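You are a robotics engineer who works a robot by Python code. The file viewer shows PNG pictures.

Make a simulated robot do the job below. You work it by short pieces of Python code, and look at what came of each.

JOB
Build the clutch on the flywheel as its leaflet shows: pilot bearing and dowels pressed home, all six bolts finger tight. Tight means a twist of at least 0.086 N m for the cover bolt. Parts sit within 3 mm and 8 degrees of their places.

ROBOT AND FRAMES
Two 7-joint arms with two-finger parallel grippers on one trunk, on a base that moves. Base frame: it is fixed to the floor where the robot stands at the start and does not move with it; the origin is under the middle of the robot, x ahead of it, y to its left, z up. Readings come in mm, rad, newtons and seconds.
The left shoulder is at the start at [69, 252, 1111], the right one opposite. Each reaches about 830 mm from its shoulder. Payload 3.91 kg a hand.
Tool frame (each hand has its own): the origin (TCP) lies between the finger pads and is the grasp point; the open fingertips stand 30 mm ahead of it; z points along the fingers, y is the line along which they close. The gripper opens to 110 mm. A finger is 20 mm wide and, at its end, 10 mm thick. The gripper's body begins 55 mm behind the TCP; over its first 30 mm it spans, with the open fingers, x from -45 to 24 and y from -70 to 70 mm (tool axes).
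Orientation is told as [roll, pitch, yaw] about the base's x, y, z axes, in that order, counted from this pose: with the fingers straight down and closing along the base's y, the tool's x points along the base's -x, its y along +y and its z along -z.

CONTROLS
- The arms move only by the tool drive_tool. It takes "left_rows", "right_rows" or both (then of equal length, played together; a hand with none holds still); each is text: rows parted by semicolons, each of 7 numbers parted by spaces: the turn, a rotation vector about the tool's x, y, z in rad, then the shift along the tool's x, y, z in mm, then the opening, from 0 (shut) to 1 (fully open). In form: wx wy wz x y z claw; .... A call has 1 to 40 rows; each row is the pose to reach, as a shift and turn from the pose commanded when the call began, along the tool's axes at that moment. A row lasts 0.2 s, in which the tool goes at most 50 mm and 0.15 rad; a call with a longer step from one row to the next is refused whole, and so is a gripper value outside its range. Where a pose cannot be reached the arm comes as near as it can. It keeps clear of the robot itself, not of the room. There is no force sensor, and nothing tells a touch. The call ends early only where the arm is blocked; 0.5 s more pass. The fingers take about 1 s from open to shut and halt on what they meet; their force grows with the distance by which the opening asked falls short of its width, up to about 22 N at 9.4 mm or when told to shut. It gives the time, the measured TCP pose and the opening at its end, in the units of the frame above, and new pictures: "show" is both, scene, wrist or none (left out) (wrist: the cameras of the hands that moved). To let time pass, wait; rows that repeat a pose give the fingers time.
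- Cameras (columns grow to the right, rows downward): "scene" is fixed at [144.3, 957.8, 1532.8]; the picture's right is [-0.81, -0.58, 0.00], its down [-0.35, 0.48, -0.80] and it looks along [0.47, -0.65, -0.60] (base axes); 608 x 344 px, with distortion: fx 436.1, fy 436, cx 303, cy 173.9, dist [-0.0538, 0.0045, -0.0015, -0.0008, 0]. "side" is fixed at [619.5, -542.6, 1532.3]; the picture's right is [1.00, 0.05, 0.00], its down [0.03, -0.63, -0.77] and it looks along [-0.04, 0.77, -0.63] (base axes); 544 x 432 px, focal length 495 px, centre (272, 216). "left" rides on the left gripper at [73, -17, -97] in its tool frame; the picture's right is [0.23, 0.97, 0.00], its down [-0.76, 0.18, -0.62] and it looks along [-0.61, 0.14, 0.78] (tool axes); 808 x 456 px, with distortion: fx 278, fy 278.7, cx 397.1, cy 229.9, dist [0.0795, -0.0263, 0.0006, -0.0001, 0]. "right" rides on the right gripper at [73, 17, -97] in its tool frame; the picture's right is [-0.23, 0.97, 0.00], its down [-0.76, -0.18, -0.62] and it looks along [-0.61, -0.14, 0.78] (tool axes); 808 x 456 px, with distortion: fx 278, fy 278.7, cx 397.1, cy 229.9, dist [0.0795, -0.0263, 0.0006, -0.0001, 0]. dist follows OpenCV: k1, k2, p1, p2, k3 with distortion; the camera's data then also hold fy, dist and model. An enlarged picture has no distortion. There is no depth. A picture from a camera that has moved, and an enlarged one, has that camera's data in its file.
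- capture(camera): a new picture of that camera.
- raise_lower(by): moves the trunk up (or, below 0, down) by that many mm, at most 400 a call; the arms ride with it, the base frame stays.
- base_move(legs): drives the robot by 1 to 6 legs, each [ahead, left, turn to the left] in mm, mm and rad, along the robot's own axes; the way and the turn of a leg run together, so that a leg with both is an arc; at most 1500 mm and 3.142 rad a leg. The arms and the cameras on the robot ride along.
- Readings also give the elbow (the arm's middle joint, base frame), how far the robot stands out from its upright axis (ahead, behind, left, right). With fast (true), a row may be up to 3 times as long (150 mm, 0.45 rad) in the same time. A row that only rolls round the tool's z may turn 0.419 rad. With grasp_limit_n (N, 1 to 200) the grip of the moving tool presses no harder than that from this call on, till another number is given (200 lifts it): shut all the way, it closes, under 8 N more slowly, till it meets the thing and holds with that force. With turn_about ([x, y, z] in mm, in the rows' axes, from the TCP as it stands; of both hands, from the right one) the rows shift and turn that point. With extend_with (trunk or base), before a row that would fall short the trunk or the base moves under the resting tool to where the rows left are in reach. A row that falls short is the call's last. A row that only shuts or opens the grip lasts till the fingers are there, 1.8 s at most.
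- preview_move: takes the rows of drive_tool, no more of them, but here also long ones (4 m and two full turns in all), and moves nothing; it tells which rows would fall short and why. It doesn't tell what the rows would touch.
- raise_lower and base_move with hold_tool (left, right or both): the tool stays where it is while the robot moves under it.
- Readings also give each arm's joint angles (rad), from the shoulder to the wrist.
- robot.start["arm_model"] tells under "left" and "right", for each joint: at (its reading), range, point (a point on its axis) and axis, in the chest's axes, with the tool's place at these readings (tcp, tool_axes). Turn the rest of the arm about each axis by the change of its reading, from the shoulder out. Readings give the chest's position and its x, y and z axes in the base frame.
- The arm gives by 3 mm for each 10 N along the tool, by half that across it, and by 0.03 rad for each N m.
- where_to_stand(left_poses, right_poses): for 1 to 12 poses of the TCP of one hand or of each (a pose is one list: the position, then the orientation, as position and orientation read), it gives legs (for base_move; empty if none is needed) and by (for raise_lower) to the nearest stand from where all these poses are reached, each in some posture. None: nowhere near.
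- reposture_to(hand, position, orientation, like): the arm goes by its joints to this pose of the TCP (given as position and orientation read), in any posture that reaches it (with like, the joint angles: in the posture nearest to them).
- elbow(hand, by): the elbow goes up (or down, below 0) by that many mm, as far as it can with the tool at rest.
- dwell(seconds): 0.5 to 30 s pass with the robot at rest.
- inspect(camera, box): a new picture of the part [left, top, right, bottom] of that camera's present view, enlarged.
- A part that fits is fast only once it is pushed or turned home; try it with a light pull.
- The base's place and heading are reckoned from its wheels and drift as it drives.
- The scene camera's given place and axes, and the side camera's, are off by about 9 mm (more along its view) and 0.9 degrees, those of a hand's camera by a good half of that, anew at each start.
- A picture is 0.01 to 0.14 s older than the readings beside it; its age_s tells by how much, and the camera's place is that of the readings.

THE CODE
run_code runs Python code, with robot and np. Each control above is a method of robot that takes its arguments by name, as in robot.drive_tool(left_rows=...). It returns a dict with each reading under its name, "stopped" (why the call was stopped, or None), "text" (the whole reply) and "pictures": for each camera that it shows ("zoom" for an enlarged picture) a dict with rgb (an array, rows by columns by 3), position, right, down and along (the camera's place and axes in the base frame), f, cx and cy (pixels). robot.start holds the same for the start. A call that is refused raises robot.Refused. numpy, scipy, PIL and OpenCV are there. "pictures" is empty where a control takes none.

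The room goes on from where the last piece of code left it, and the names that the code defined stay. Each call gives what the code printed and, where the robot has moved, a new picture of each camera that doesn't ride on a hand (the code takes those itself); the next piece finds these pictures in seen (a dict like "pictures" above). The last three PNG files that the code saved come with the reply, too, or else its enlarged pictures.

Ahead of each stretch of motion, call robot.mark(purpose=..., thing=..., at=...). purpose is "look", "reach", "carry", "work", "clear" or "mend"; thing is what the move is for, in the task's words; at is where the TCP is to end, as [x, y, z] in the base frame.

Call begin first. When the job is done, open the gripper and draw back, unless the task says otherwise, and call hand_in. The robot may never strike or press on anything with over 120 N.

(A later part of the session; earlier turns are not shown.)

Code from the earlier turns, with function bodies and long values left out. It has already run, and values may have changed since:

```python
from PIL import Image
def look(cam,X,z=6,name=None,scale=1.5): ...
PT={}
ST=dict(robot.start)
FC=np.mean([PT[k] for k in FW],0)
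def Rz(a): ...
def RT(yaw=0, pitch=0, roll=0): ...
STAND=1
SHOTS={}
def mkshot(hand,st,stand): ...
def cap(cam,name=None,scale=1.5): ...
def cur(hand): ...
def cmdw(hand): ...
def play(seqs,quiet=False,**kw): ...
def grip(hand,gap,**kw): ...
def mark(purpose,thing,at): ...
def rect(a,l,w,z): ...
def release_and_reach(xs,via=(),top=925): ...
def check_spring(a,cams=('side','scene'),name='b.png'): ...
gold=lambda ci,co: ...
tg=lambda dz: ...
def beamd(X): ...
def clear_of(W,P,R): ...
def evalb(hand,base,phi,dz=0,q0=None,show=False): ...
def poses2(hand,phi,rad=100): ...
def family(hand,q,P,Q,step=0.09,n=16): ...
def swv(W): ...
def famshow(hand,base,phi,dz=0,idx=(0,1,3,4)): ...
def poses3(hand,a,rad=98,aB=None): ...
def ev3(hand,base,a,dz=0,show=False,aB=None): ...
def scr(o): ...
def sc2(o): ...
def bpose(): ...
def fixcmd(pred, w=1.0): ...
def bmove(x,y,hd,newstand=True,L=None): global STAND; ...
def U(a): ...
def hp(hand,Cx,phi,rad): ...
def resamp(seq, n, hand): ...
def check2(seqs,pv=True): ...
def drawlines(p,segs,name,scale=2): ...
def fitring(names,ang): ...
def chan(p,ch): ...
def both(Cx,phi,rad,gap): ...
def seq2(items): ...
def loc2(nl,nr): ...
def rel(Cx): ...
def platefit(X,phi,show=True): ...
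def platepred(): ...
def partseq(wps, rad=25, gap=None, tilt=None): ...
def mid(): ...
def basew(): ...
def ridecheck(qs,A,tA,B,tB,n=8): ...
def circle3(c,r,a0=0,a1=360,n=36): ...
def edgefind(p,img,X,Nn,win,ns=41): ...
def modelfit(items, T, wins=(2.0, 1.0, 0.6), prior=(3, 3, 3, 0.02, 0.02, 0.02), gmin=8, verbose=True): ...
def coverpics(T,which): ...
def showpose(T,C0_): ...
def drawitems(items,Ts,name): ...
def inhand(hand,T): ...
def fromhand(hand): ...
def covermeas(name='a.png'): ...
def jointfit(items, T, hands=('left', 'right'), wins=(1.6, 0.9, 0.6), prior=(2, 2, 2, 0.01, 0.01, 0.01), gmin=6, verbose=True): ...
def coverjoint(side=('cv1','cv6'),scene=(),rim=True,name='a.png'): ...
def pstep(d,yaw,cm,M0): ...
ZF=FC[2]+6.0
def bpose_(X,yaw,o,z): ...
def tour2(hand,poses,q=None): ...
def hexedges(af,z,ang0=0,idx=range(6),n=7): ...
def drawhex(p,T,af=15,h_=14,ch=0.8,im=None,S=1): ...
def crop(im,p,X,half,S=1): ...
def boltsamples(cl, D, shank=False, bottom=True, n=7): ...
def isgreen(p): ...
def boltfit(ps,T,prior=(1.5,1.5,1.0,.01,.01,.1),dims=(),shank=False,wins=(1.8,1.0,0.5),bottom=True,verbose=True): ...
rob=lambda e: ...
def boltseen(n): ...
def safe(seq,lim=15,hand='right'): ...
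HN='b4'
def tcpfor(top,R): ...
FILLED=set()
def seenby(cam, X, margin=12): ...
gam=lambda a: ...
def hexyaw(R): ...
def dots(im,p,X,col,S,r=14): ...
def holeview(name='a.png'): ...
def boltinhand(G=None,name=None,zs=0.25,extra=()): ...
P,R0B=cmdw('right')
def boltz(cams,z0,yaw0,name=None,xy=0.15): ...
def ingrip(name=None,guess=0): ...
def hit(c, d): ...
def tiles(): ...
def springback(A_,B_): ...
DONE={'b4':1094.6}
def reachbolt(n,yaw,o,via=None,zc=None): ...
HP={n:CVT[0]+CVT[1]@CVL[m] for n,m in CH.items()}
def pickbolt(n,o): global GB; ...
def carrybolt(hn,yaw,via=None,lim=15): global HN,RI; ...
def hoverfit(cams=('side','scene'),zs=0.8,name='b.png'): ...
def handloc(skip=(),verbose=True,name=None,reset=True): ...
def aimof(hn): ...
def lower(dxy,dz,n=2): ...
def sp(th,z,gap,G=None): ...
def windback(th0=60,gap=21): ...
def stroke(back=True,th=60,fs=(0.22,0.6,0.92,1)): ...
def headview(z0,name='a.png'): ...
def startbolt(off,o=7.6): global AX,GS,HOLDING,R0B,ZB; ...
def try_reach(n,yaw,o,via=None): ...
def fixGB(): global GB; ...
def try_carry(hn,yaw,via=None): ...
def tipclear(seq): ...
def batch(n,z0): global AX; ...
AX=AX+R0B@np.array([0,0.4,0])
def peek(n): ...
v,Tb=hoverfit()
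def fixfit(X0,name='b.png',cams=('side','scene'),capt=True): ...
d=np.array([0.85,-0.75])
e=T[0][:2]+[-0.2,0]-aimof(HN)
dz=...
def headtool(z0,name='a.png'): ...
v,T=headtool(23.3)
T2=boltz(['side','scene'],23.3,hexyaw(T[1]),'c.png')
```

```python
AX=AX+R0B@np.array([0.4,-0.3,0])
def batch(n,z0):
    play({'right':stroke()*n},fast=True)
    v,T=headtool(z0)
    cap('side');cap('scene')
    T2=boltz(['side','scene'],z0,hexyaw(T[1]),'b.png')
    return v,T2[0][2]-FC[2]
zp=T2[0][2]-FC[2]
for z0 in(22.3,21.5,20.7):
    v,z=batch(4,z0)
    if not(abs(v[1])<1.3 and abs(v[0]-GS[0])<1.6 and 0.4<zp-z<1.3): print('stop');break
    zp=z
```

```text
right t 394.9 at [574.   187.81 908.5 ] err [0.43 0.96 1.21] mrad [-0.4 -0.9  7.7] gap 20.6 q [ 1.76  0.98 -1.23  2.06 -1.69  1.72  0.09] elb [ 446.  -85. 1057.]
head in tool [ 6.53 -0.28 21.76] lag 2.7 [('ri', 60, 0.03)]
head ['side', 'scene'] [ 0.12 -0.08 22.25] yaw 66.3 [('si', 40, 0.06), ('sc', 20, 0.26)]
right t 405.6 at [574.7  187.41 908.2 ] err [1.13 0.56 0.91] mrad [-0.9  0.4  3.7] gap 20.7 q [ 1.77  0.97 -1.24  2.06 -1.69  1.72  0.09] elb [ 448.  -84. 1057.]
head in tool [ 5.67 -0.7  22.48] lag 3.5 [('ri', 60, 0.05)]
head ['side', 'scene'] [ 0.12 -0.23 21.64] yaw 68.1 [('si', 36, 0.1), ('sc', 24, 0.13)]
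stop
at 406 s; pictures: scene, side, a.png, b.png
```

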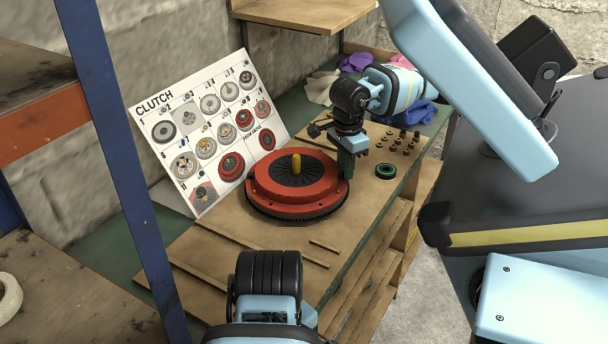

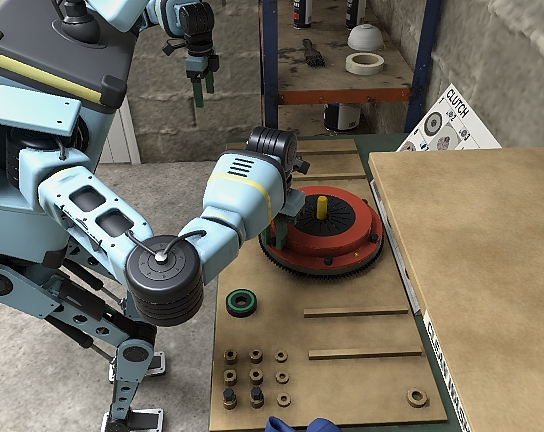

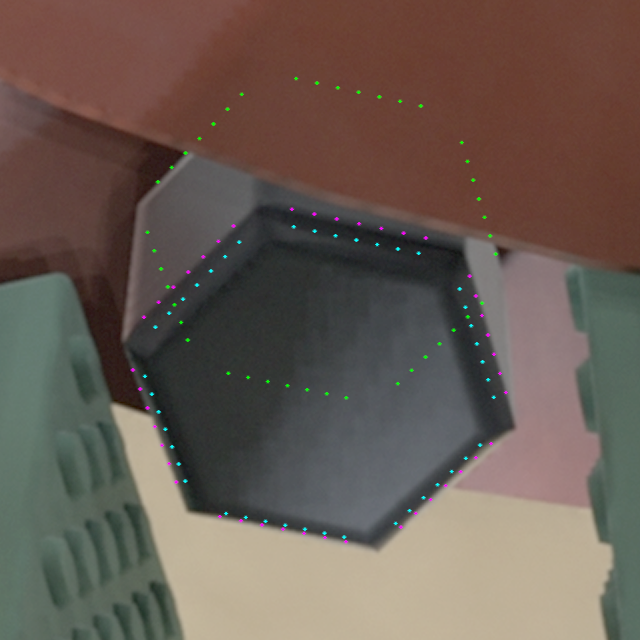

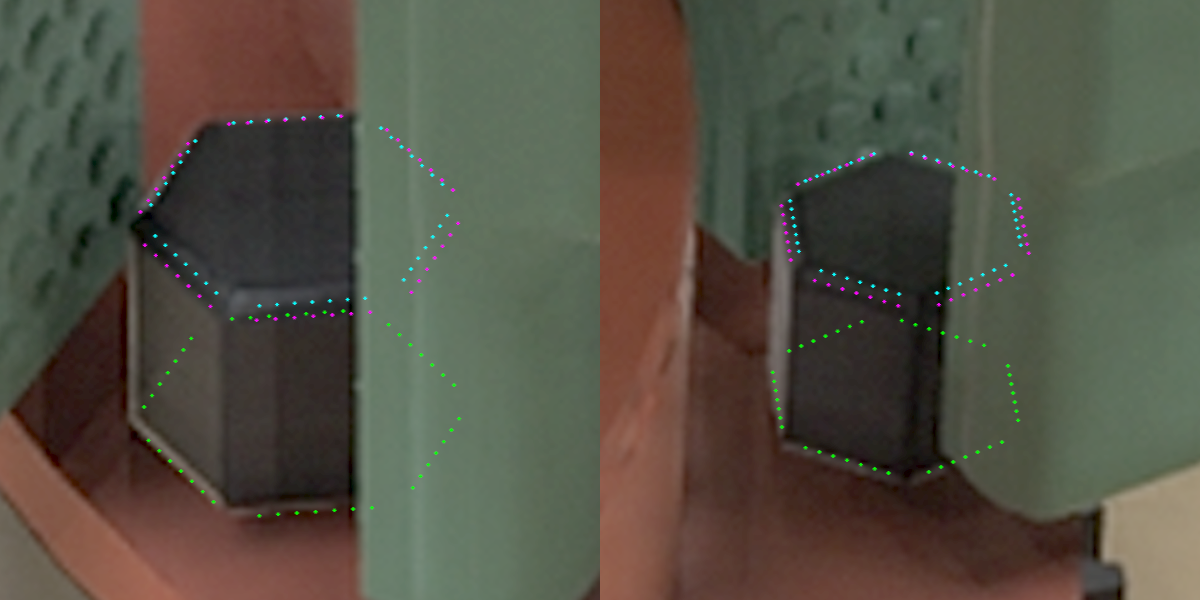

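```python
AX=AX+R0B@np.array([-0.9,-0.4,0])
v,z=batch(4,20.7)
assert abs(v[1])<1.4 and abs(v[0]-GS[0]+0.5)<1.6 and 20.2<z<21.3
GB=np.array([7.0,0,22.5])
play({'right':stroke()*3+stroke(back=False)},fast=True)
a=ingrip('a.png',(0,15,30,45))
if abs(a)<8 and 13.2<ST['right_finger_gap']<14.3:
    play({'right':windback()+stroke(back=False)},fast=True)
    a=ingrip('a.png',(0,15,30,45))
```

```text
right t 415.8 at [573.9  187.91 908.3 ] err [1.07 1.71 1.01] mrad [-3.6 -0.6  1.7] gap 20.7 q [ 1.78  0.98 -1.26  2.06 -1.68  1.71  0.09] elb [ 444.  -88. 1060.]
head in tool [ 7.16  0.2  23.31] lag 5.2 [('ri', 62, 0.03)]
head ['side', 'scene'] [ 0.15 -0.19 20.86] yaw 69.8 [('si', 31, 0.14), ('sc', 25, 0.07)]
right t 424.8 at [568.7  192.21 906.7 ] err [ 0.26 -0.19 -0.09] mrad [-1.2  1.9  1.9] gap 13.8 q [ 1.76  0.96 -1.23  2.08 -1.69  1.73  1.16] elb [ 447.  -84. 1053.]
lag behind the fingers 3.4 deg in tool [ 6.65 -0.55 22.31] ('ri', 40, 0.09) gap 13.8
right t 427.6 at [568.5  192.01 908.3 ] err [ 0.06 -0.39  1.51] mrad [-3.2  1.7  0.9] gap 13.7 q [ 1.76  0.96 -1.23  2.08 -1.69  1.73  1.17] elb [ 447.  -87. 1054.]
lag behind the fingers 3.8 deg in tool [ 6.98 -0.74 22.48] ('ri', 42, 0.09) gap 13.7
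at 428 s; pictures: scene, side, b.png, a.png
```

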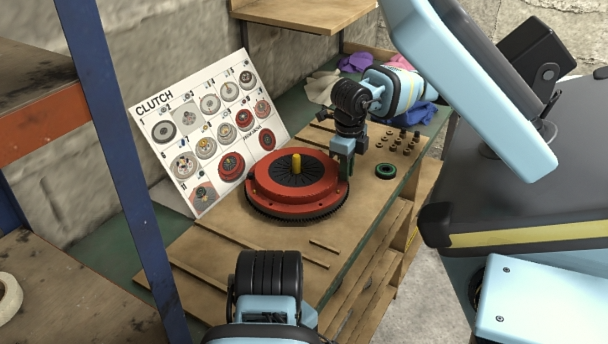

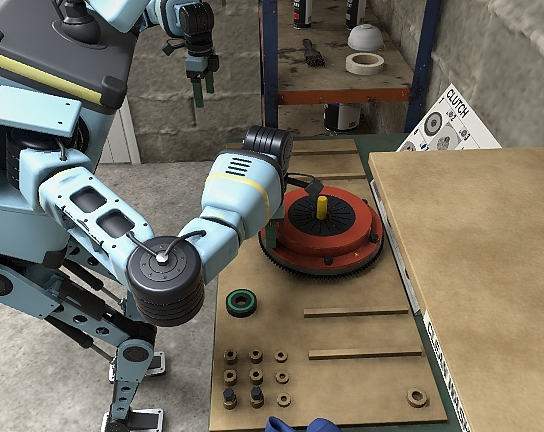

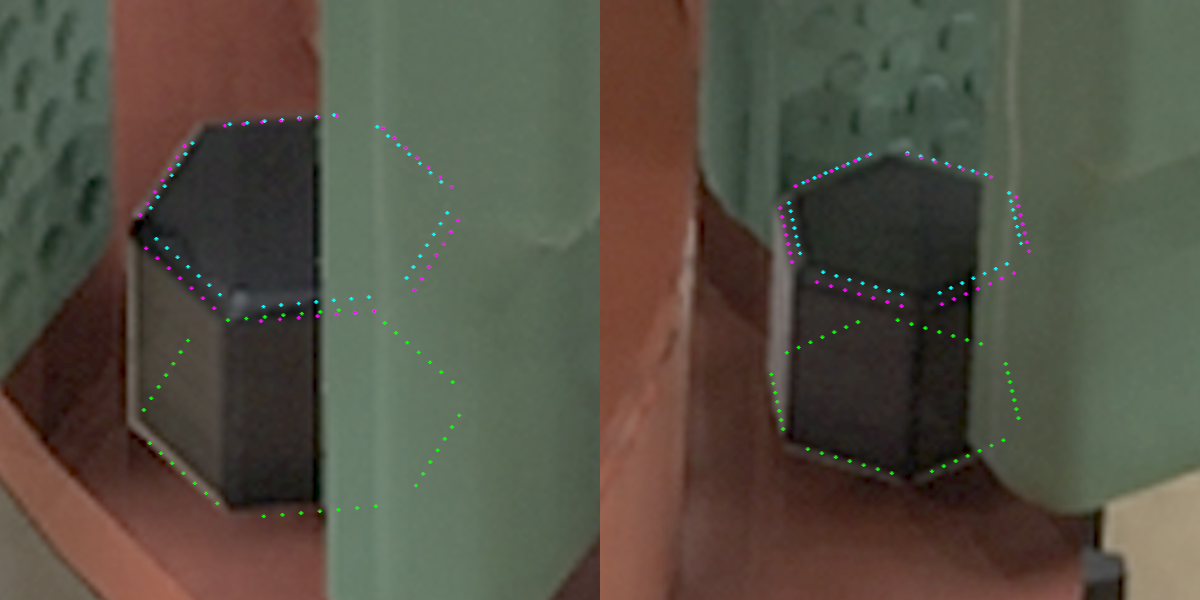

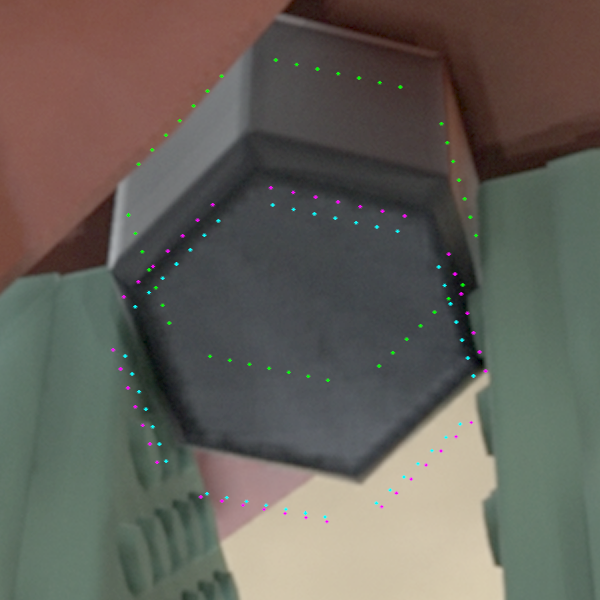

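```python
def ingrip2(name='a.png',z0=20.0):
    cap('right'); P,R=cur('right'); Rb=R@np.diag([1.,-1,-1]); zt=0.5*(P[2]+cmdw('right')[0][2]+0.8)-FC[2]-z0+0.5; best=None
    pb=look('right',P+R@np.array([GS[0],0,zt+6]),6)
    for dx in(-1.5,0,1.5):
      for g0 in(2,17,32,47):
        T=boltfit([pb],(P+R@np.array([GS[0]+dx,0,zt]),Rb@Rz(g0)),prior=(1.5,1.,0.5,.003,.003,.15),wins=(1.5,0.8,0.45),verbose=False); q=boltfit.q[0]
        sc=((q[2] or 9)+0.02)/max(q[1],1)**2
        if best is None or sc<best[0]: best=(sc,T,q)
    T=best[1]; a=(hexyaw(Rb.T@T[1])+30)%60-30
    print('lag %.1f deg'%a,'in tool',R.T@(T[0]-P),best[2],'gap',ST['right_finger_gap'])
    if name: Image.fromarray(gam(crop(drawhex(pb,T,14.8,13.55,0.5,S=2),pb,T[0]-[0,0,6],300,2))).save(name)
    return a,R.T@(T[0]-P)
a,v=ingrip2()
```

```text
lag 3.3 deg in tool [ 8.29 -0.21 24.24] ('ri', 47, 0.04) gap 13.7
at 428 s; pictures: a.png
```

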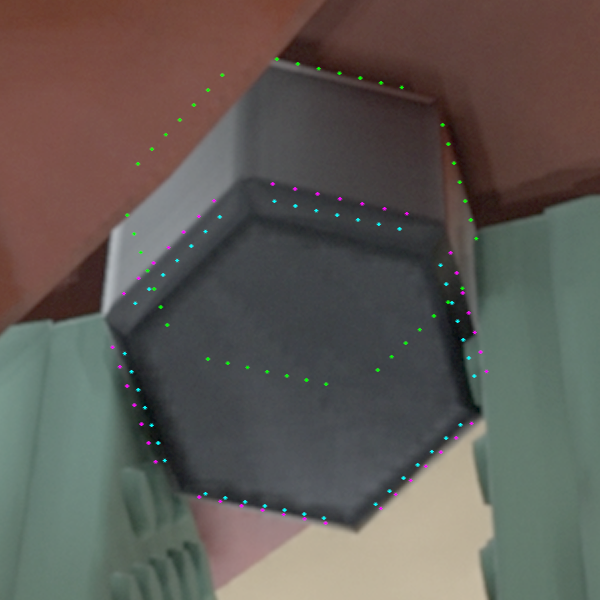

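```python
AX=AX+(R0B@Rz(30))@np.array([0.9,0,0]); ZB-=0.7
play({'right':windback()+stroke(back=False,th=30,fs=(0.3,0.7,1))},fast=True)
a,v=ingrip2(z0=19.8)
```

```text
right t 430.2 at [570.5  188.51 907.1 ] err [-0.04 -0.72  1.01] mrad [0.1 5.  6.3] gap 14.9 q [ 1.76  0.97 -1.23  2.07 -1.69  1.72  0.62] elb [ 448.  -88. 1055.]
lag 15.5 deg in tool [ 7.89 -0.28 23.5 ] ('ri', 33, 0.04) gap 14.9
at 430 s; pictures: scene, side, a.png
```

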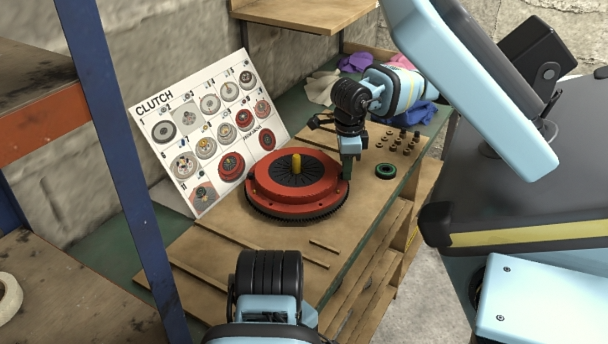

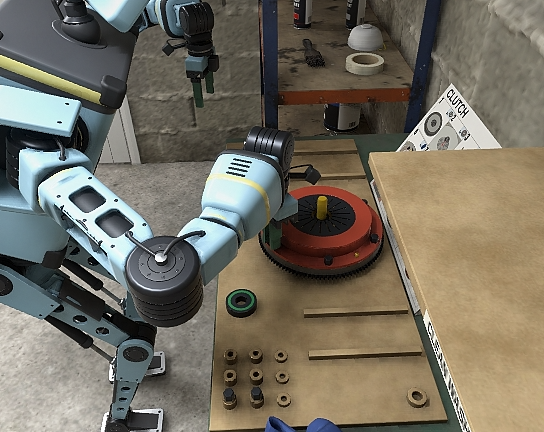

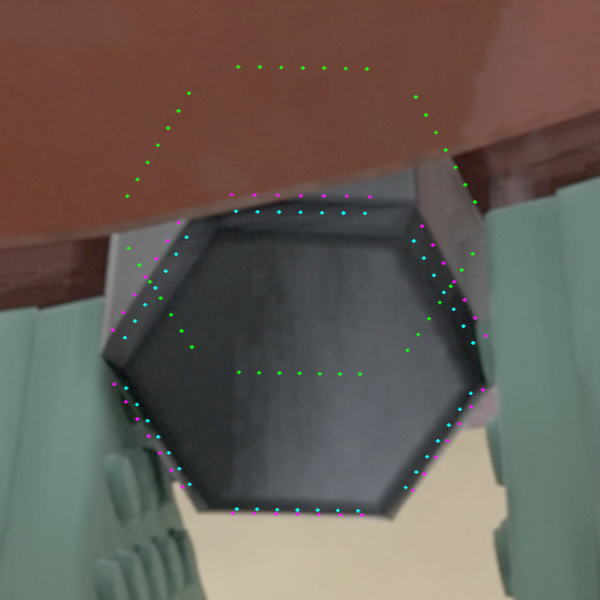

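```python
A_=tiles()
mark('clear','cover bolt',cmdw('right')[0]+[0,0,28])
grip('right',24)
B_=tiles()
GB=np.array([8.0,-0.2,23])
try: x=springback(A_,B_)
except Exception as e: print('sb',e)
DONE['b5']=1095
cap('side');cap('scene')
T=boltz(['side','scene'],19.8,68-15,'b.png')
s=try_reach('B6',-54.7,7.3)
print(PT['B6'],PT['B5'],PT['b1'],PT['b0'])
```

```text
right t 430.7 at [572.3  189.21 906.5 ] err [ 1.76 -0.02  0.41] mrad [0.1 5.  6.3] gap 23.8 q [ 1.76  0.97 -1.23  2.06 -1.69  1.72  0.62] elb [ 448.  -88. 1055.]
spring-back in tool: mm [ 1.21 -0.19  1.14] mrad [ 6.2  0.7 20.1] n 54 mad px 0.08 -> force [ 8.  -1.3] twist on bolt 0.679 N m
head ['side', 'scene'] [-0.25 -0.32 19.58] yaw 47.9 [('si', 6, 0.1), ('sc', 21, 0.09)]
rows 11 clear of shelf 103 post 459 joint margin 0.29 err 0 q [ 1.8   1.65 -1.37  1.81 -1.57  1.49 -1.84] elbow [ 262. -200. 1116.] 
11 (array([ 1.8 ,  1.65, -1.37,  1.81, -1.57,  1.49, -1.84]), np.float64(103.37692920590715), np.float64(459.42512459660907))
[570. 189. 914.] 124; [569. 187. 929.] 126; [568. 159. 935.] 145; [567. 118. 935.] 176; [566.  78. 935.] 210; [565.  41. 930.] 244; [564.   5. 924.] 277; [563. -32. 917.] 312; [562. -69. 911.] 346; [ 561. -105.  905.] 381; [ 560. -123.  902.] 399; [ 564.71 -129.3   863.05] [ 522.93 -132.99  863.05] [661.61 375.08 865.11] [567.04 308.21 865.11]
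at 431 s; pictures: scene, side, b.png
```

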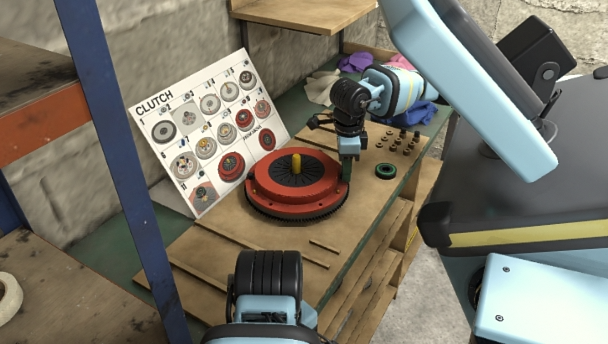

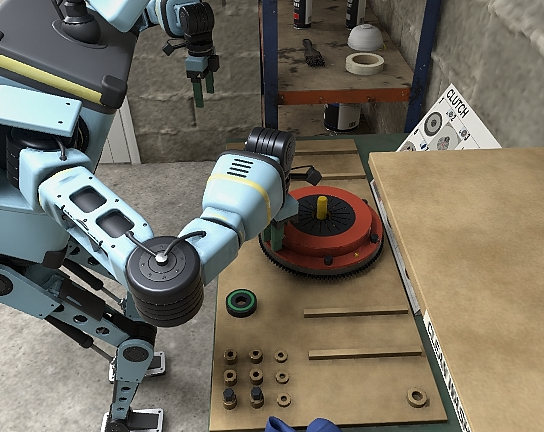

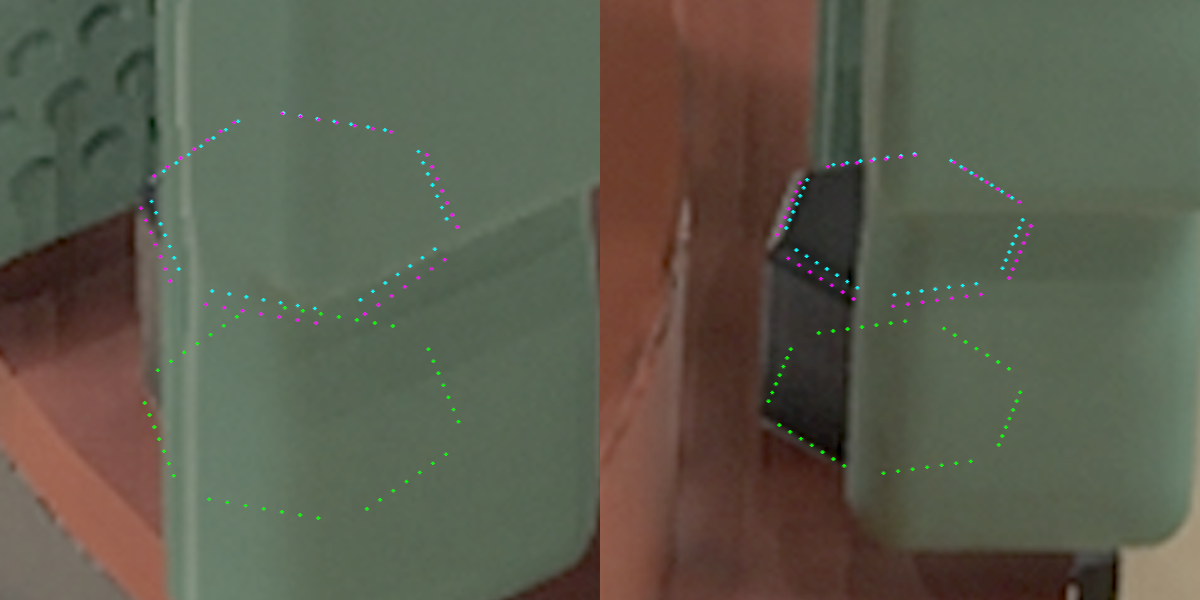

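```python
reachbolt('B6',-54.7,7.3)
peek('B6')
```

```text
rows 11 clear of shelf 103 post 459 joint margin 0.29 err 0 q [ 1.8   1.65 -1.37  1.81 -1.57  1.49 -1.84] elbow [ 262. -200. 1116.] 
right t 433.3 at [ 558.94 -123.99  901.1 ] err [-1.55 -0.65 -0.9 ] mrad [ 1.5 -3.8  5.5] gap 23.8 q [ 1.57  1.66 -1.16  1.81 -1.55  1.46 -1.85] elb [ 263. -199. 1119.]
[-6.82 -0.63 39.8 ] [-2.24 -1.05 -2.27] [('ri', 59, 0.07)] -119.52868717653652
at 433 s; pictures: scene, side, a.png
```

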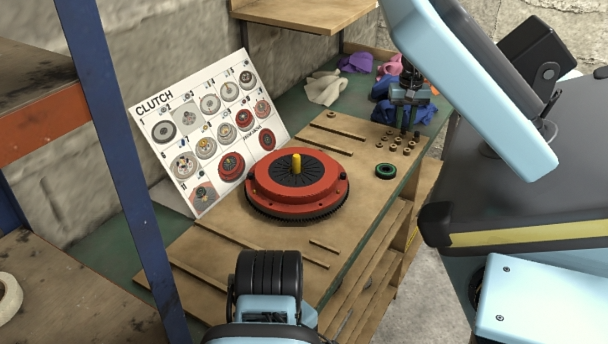

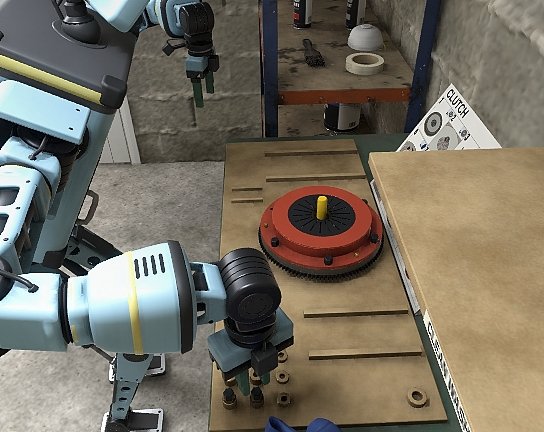

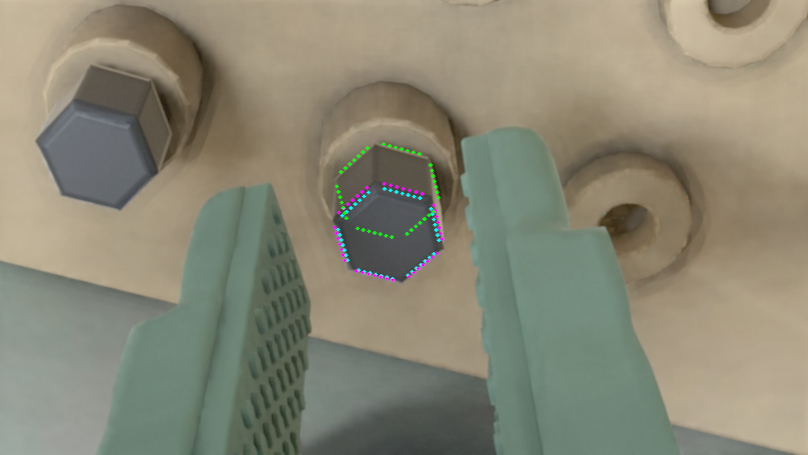

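```python
pickbolt('B6',7.3)
g0=GB.copy(); fixGB(); GB=0.5*(GB+g0)+[0.3,0,0.2]; print(GB)
Ph=tcpfor(np.r_[PT['b1'][:2],ZF+36],RT(-54.7))
via=[np.array([596,200,958.]),np.r_[Ph[:2]+[-1,-1],962]]
s=try_carry('b1',-54.7,via); print('\n tip clear',tipclear(s), 'tool dist',min(np.linalg.norm((q[0]-FC)[:2]) for q in s))
assert tipclear(s)>4 and min(np.linalg.norm((q[0]-FC)[:2]) for q in s)>48
HOLDING=True
carrybolt('b1',-54.7,via)
handloc(name='c.png')
v,Tb=hoverfit()
```

```text
seen in tool [-6.88 -0.24 39.39] world d [-1.89 -0.87 -1.85] [('ri', 45, 0.05)]
right t 434.5 at [ 561.14 -122.99  885.  ] err [1.09 0.15 0.39] mrad [-1.6 -1.2 -4.5] gap 13.5 q [ 1.54  1.66 -1.19  1.81 -1.57  1.42 -1.83] elb [ 265. -198. 1120.]
gripped [-7.13 -0.11 22.56] [('ri', 39, 0.02)] gap 13.5
GB [-6.14  0.1  21.1 ]
[-6.33 -0.   22.03]
rows 17 clear of shelf 87 post 255 joint margin 0.24 err 0 q [ 2.06  0.36 -1.52  1.42 -1.6   1.61 -0.95] elbow [ 530.   99. 1106.] every row is in reach
[ 560. -123.  892.] r 402 tip -26; [ 560. -122.  908.] r 402 tip -11; [564. -91. 915.] r 370 tip -3; [568. -51. 921.] r 331 tip 3; [573. -11. 927.] r 291 tip 8; [577.  29. 933.] r 252 tip 14; [581.  69. 939.] r 214 tip 20; [586. 109. 945.] r 176 tip 26; [590. 149. 951.] r 139 tip 32; [595. 189. 956.] r 106 tip 38; [605. 228. 959.] r 73 tip 40; [618. 266. 959.] r 50 tip 41; [631. 304. 960.] r 54 tip 42; [645. 343. 961.] r 81 tip 43; [656. 377. 959.] r 112 tip 40; [658. 380. 936.] r 115 tip 18; [658. 380. 929.] r 115 tip 10; 
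 tip clear 4.712266295431732 tool dist 54.155936779654546
rows 17 clear of shelf 87 post 255 joint margin 0.24 err 0 q [ 2.06  0.36 -1.52  1.42 -1.6   1.61 -0.95] elbow [ 530.   99. 1106.] 
right t 438.4 at [657.04 379.39 930.6 ] err [-0.91 -0.86  1.48] mrad [4.1 2.9 5.5] gap 13.5 q [ 1.96  0.35 -1.36  1.43 -1.7   1.72 -0.95] elb [ 531.  108. 1078.]
fit [('riw', 36, -0.03, 0.03), ('riw', 13, -0.01, 0.02), ('riw', 20, 0.02, 0.03), ('riw', 3, 0.52, 0.52)]
d [[ 0.72  0.27  0.14 -0.21  1.1   1.42]]
true-cmd [-1.04 -0.72  1.1   3.28  3.77  6.37]
bolt in tool [-6.43  0.22 21.27] off hole [-0.85 -0.57 43.82] [('ri', 46, 0.14), ('si', 18, 0.12), ('sc', 38, 0.06)]
at 438 s; pictures: scene, side, a.png, c.png, b.png
```

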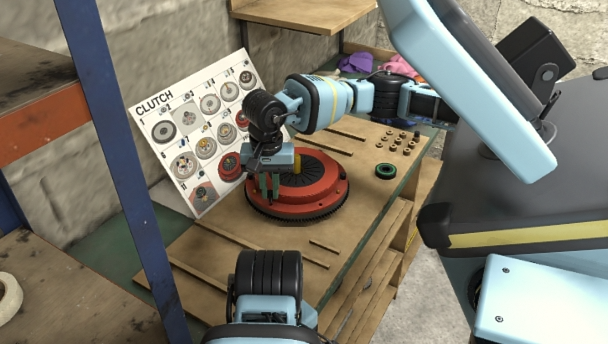

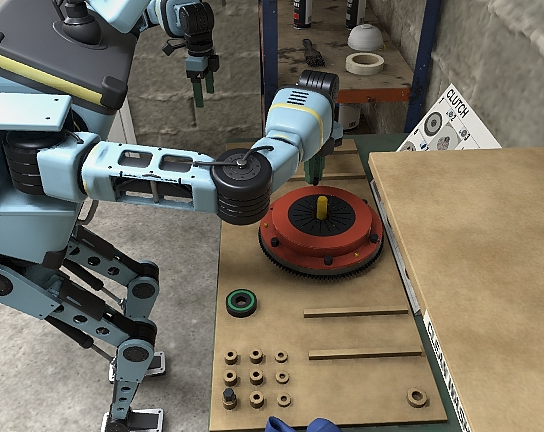

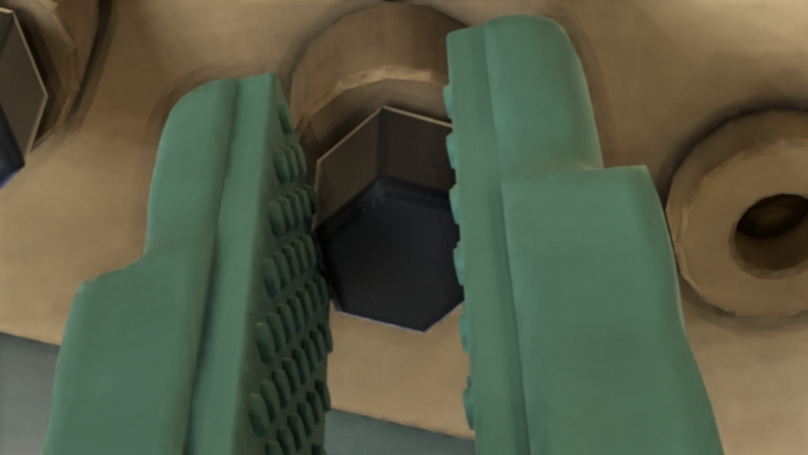

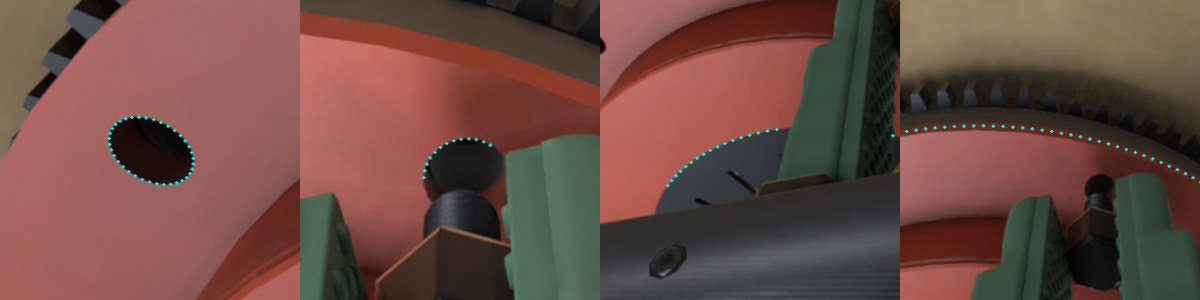

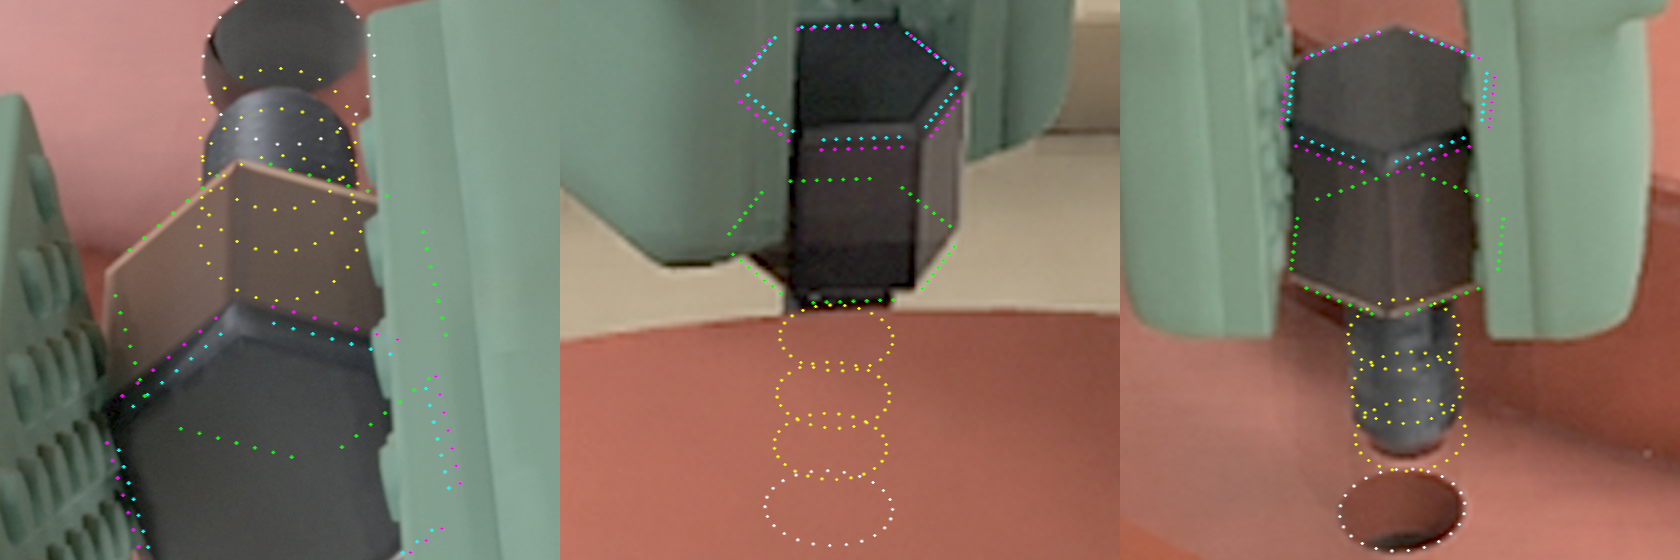

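```python
GB=np.array([-6.3,0.1,21.4])
d=aimof(HN)-(Tb[0][:2]+[0.2,0.05]); print(d)
lower(d,6.8)
handloc(name='c.png')
v,Tb=hoverfit()
print('aim err',Tb[0][:2]-aimof(HN))
T=fixfit(Tb[0],'a.png',capt=False)
```

```text
[0.49 0.88]
right t 439.2 at [656.74 381.49 924.2 ] err [-1.7   0.35  1.88] mrad [4.1 2.9 5.5] gap 13.5 q [ 1.95  0.35 -1.36  1.42 -1.71  1.71 -0.96] elb [ 532.  106. 1074.]
fit [('riw', 36, 0.02, 0.04), ('riw', 13, -0.01, 0.24), ('riw', 39, -0.1, 0.14)]
d [[ 0.61  1.42  0.89 -2.51  1.17 10.67]]
true-cmd [-1.49  1.89  2.32 -0.2   3.72 16.34]
bolt in tool [-6.54  0.36 21.03] off hole [-0.58  2.87 38.5 ] [('ri', 41, 0.04), ('si', 19, 0.12), ('sc', 34, 0.22)]
aim err [-0.42  2.52]
off hole [-0.72  1.43 38.32] aim err [-0.56  1.07] in tool [-7.63 -0.61 21.21] [('si', 17, 0.15), ('sc', 40, 0.1)]
at 439 s; pictures: scene, side, c.png, b.png, a.png
```

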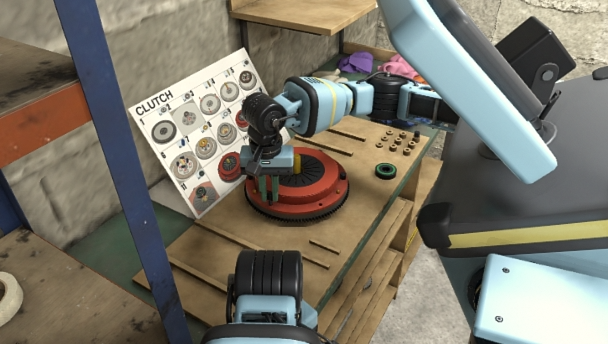

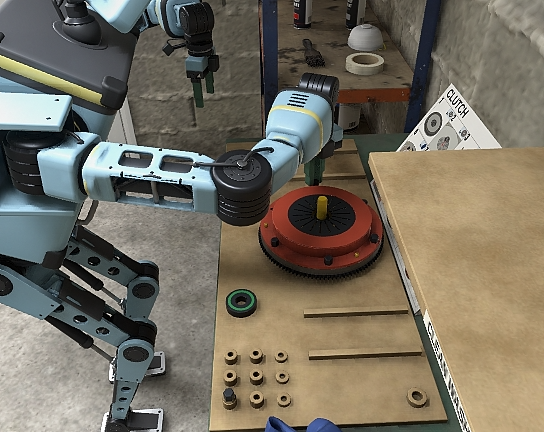

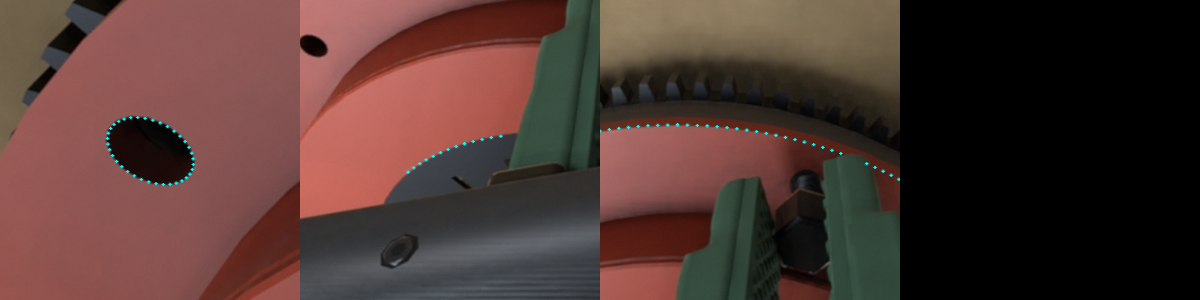

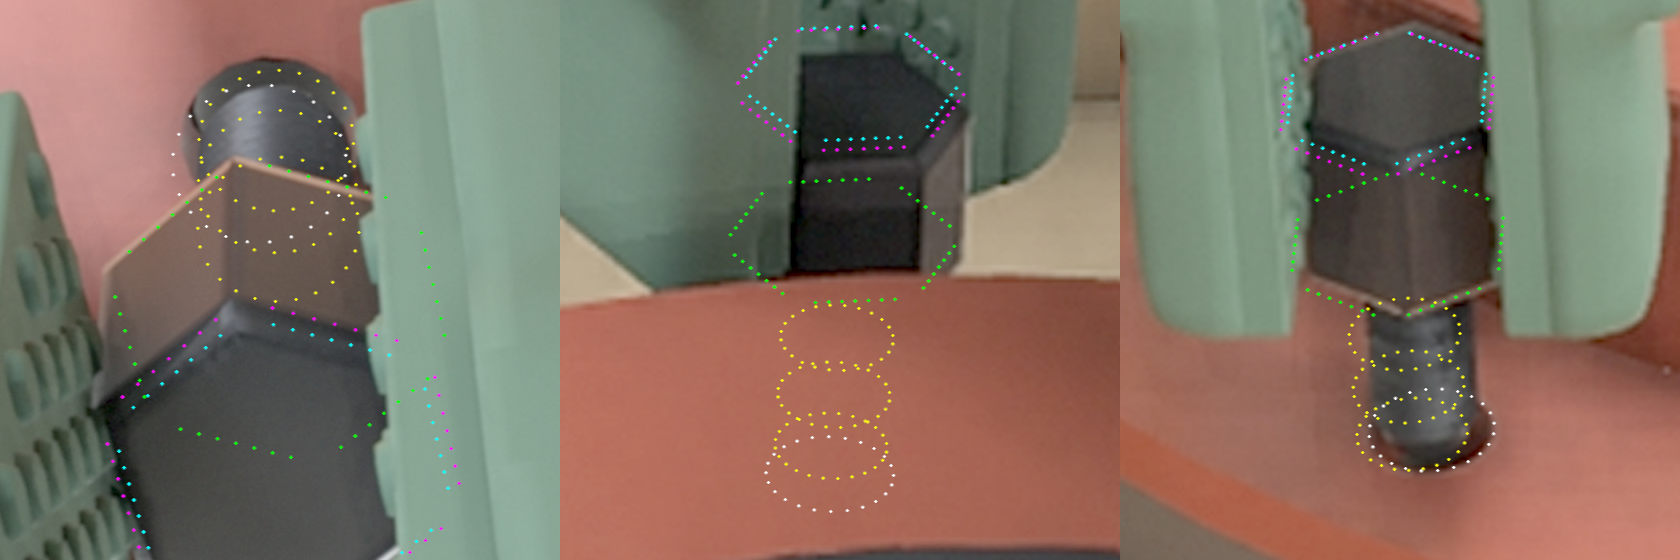

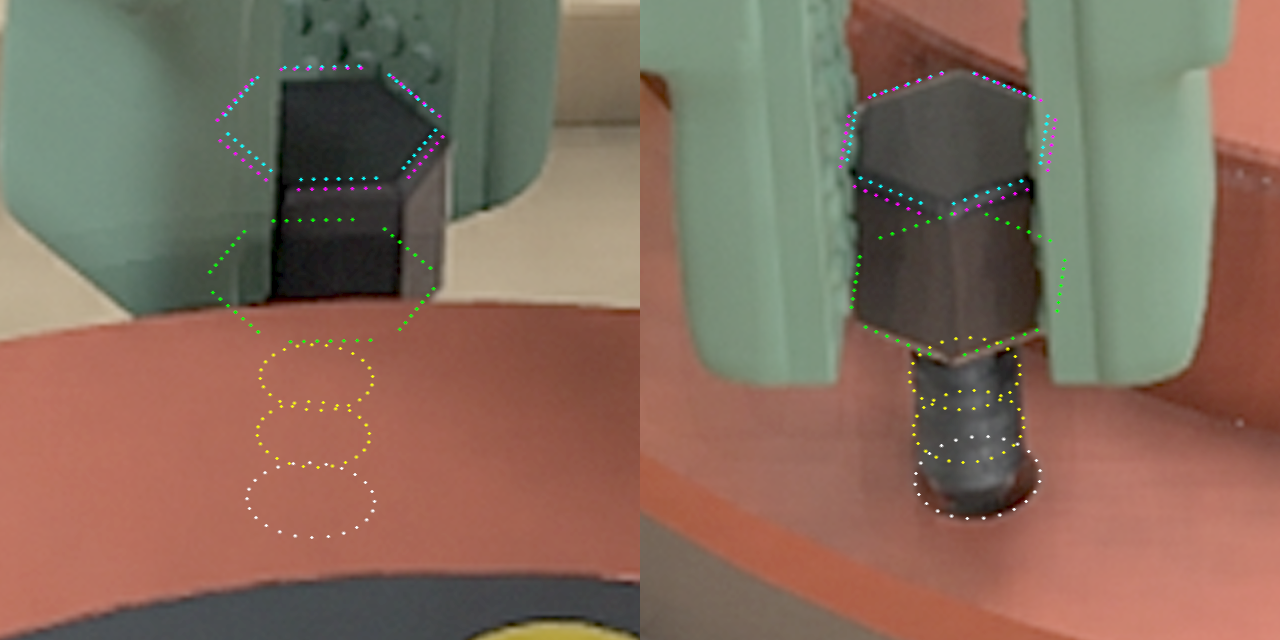

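```python
SHOTS[mkshot('right',ST,STAND)]['d']=np.zeros(6)
T=fixfit(PT[HN]+[-0.2,0.5,37.6],'a.png',capt=False)
T=fixfit(T[0],'a.png',capt=False)
print(HP[HN]-PT[HN],aimof(HN)-PT[HN][:2])
```

```text
off hole [-0.63  1.1  38.09] aim err [-0.47  0.74] in tool [-7.19  0.62 20.54] [('si', 14, 0.09), ('sc', 41, 0.13)]
off hole [-0.92  1.59 38.5 ] aim err [-0.76  1.23] in tool [-6.62  0.68 20.13] [('si', 21, 0.1), ('sc', 42, 0.12)]
[-0.76  0.83  5.99] [-0.16  0.36]
at 439 s; pictures: a.png
```

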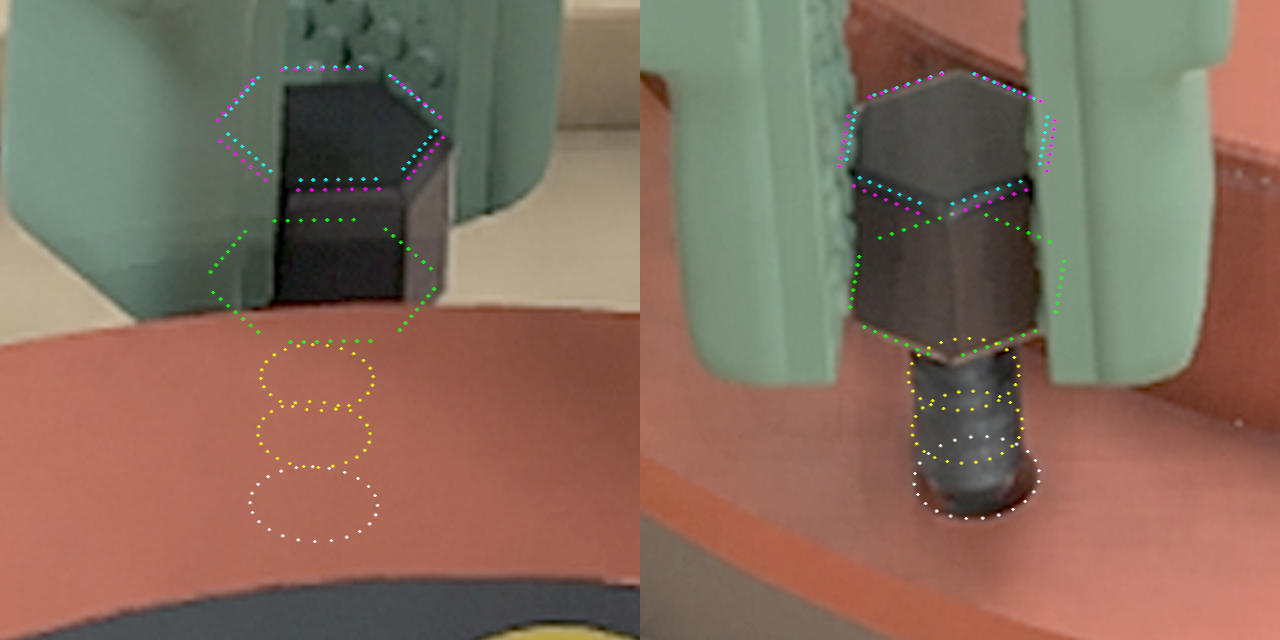

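```python
lower([0.1,-0.4],11.7,3)
T=fixfit(PT[HN]+[-0.1,0.3,26.0],'a.png')
```

```text
right t 440.2 at [657.04 380.09 911.5 ] err [-1.5  -0.65  0.88] mrad [ 1.7 -2.4  4.5] gap 13.6 q [ 1.93  0.35 -1.38  1.42 -1.73  1.69 -0.96] elb [ 530.  103. 1069.]
off hole [-0.59  0.45 25.95] aim err [-0.43  0.09] in tool [-6.02  0.53 20.45] [('si', 8, 0.08), ('sc', 38, 0.13)]
at 440 s; pictures: scene, side, a.png
```

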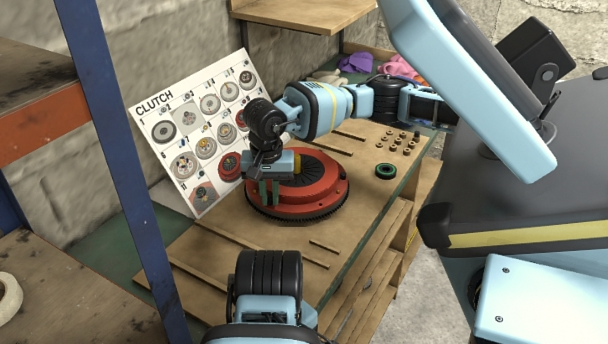

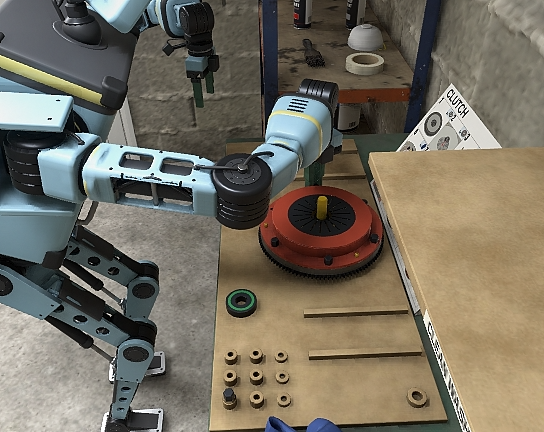

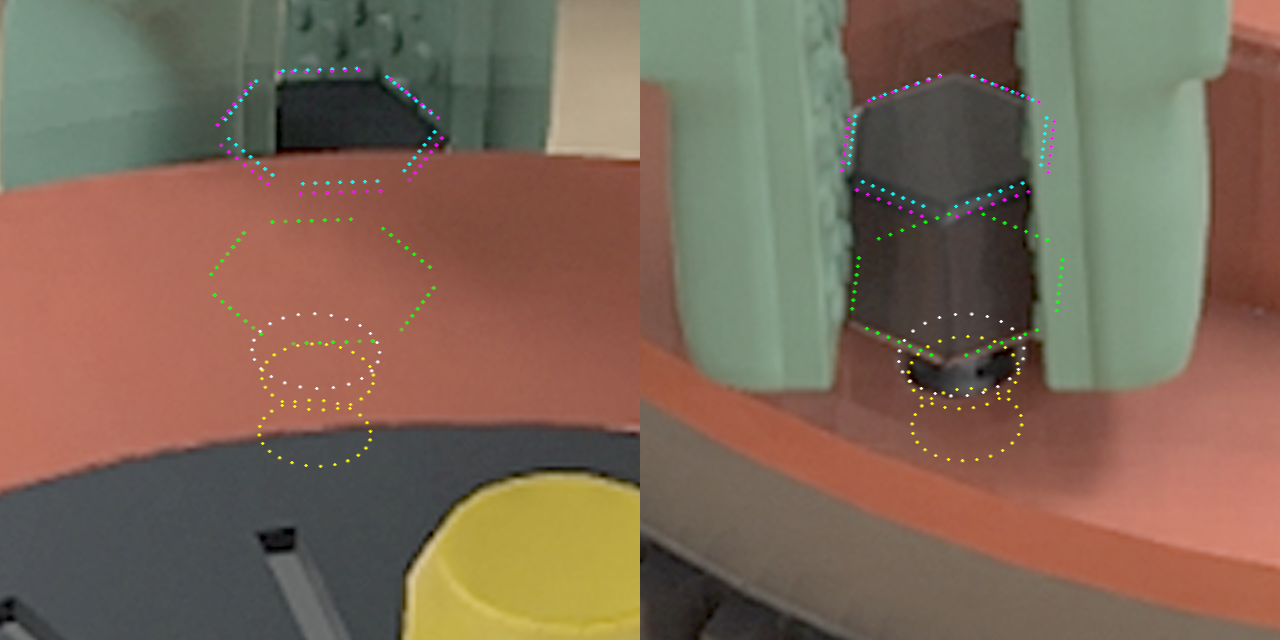

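```python
GB=np.array([-6.3,0.0,20.8])
startbolt(np.array([-0.1,0.0]))
HOLDING=False; FILLED.add('b1')
GZ=21.6; a=ingrip('b.png',(0,15)); GZ=22.0
play({'right':windback()},fast=True)
v,T=headtool(23.3)
print(AX,PT[HN],ZB,GS)
cap('side');cap('scene'); T2=boltz(['scene'],23.3,hexyaw(T[1]),'c.png')
```

```text
right t 440.7 at [657.34 381.79 910.6 ] err [-1.3   1.05  3.99] mrad [2.2 0.3 4.5] gap 13.7 q [ 1.93  0.35 -1.38  1.42 -1.73  1.69 -0.96] elb [ 530.  104. 1068.]
right t 441.9 at [664.44 380.99 909.5 ] err [-0.48 -0.33  2.89] mrad [ 4.1 -0.8  4.7] gap 13.7 q [ 1.9   0.33 -1.33  1.39 -1.77  1.72  0.06] elb [ 529.  111. 1060.]
lag behind the fingers -0.5 deg in tool [-7.18 -0.08 22.37] ('ri', 37, 0.06) gap 13.7
right t 443.5 at [655.44 381.29 907.8 ] err [-2.45 -0.51  0.34] mrad [ 3.9 -2.1  5.5] gap 20.7 q [ 1.93  0.35 -1.38  1.42 -1.73  1.69 -0.95] elb [ 529.  105. 1069.]
head in tool [-7.85  0.4  19.85] lag -0.1 [('ri', 62, 0.04)]
[662.28 375.6  889.82] [661.61 375.08 865.11] -0.4378117627319398 [-7.6  0.   0. ]
head ['scene'] [ 0.02  0.02 23.12] yaw 124.9 [('sc', 56, 0.12)]
at 444 s; pictures: scene, side, b.png, a.png, c.png
```

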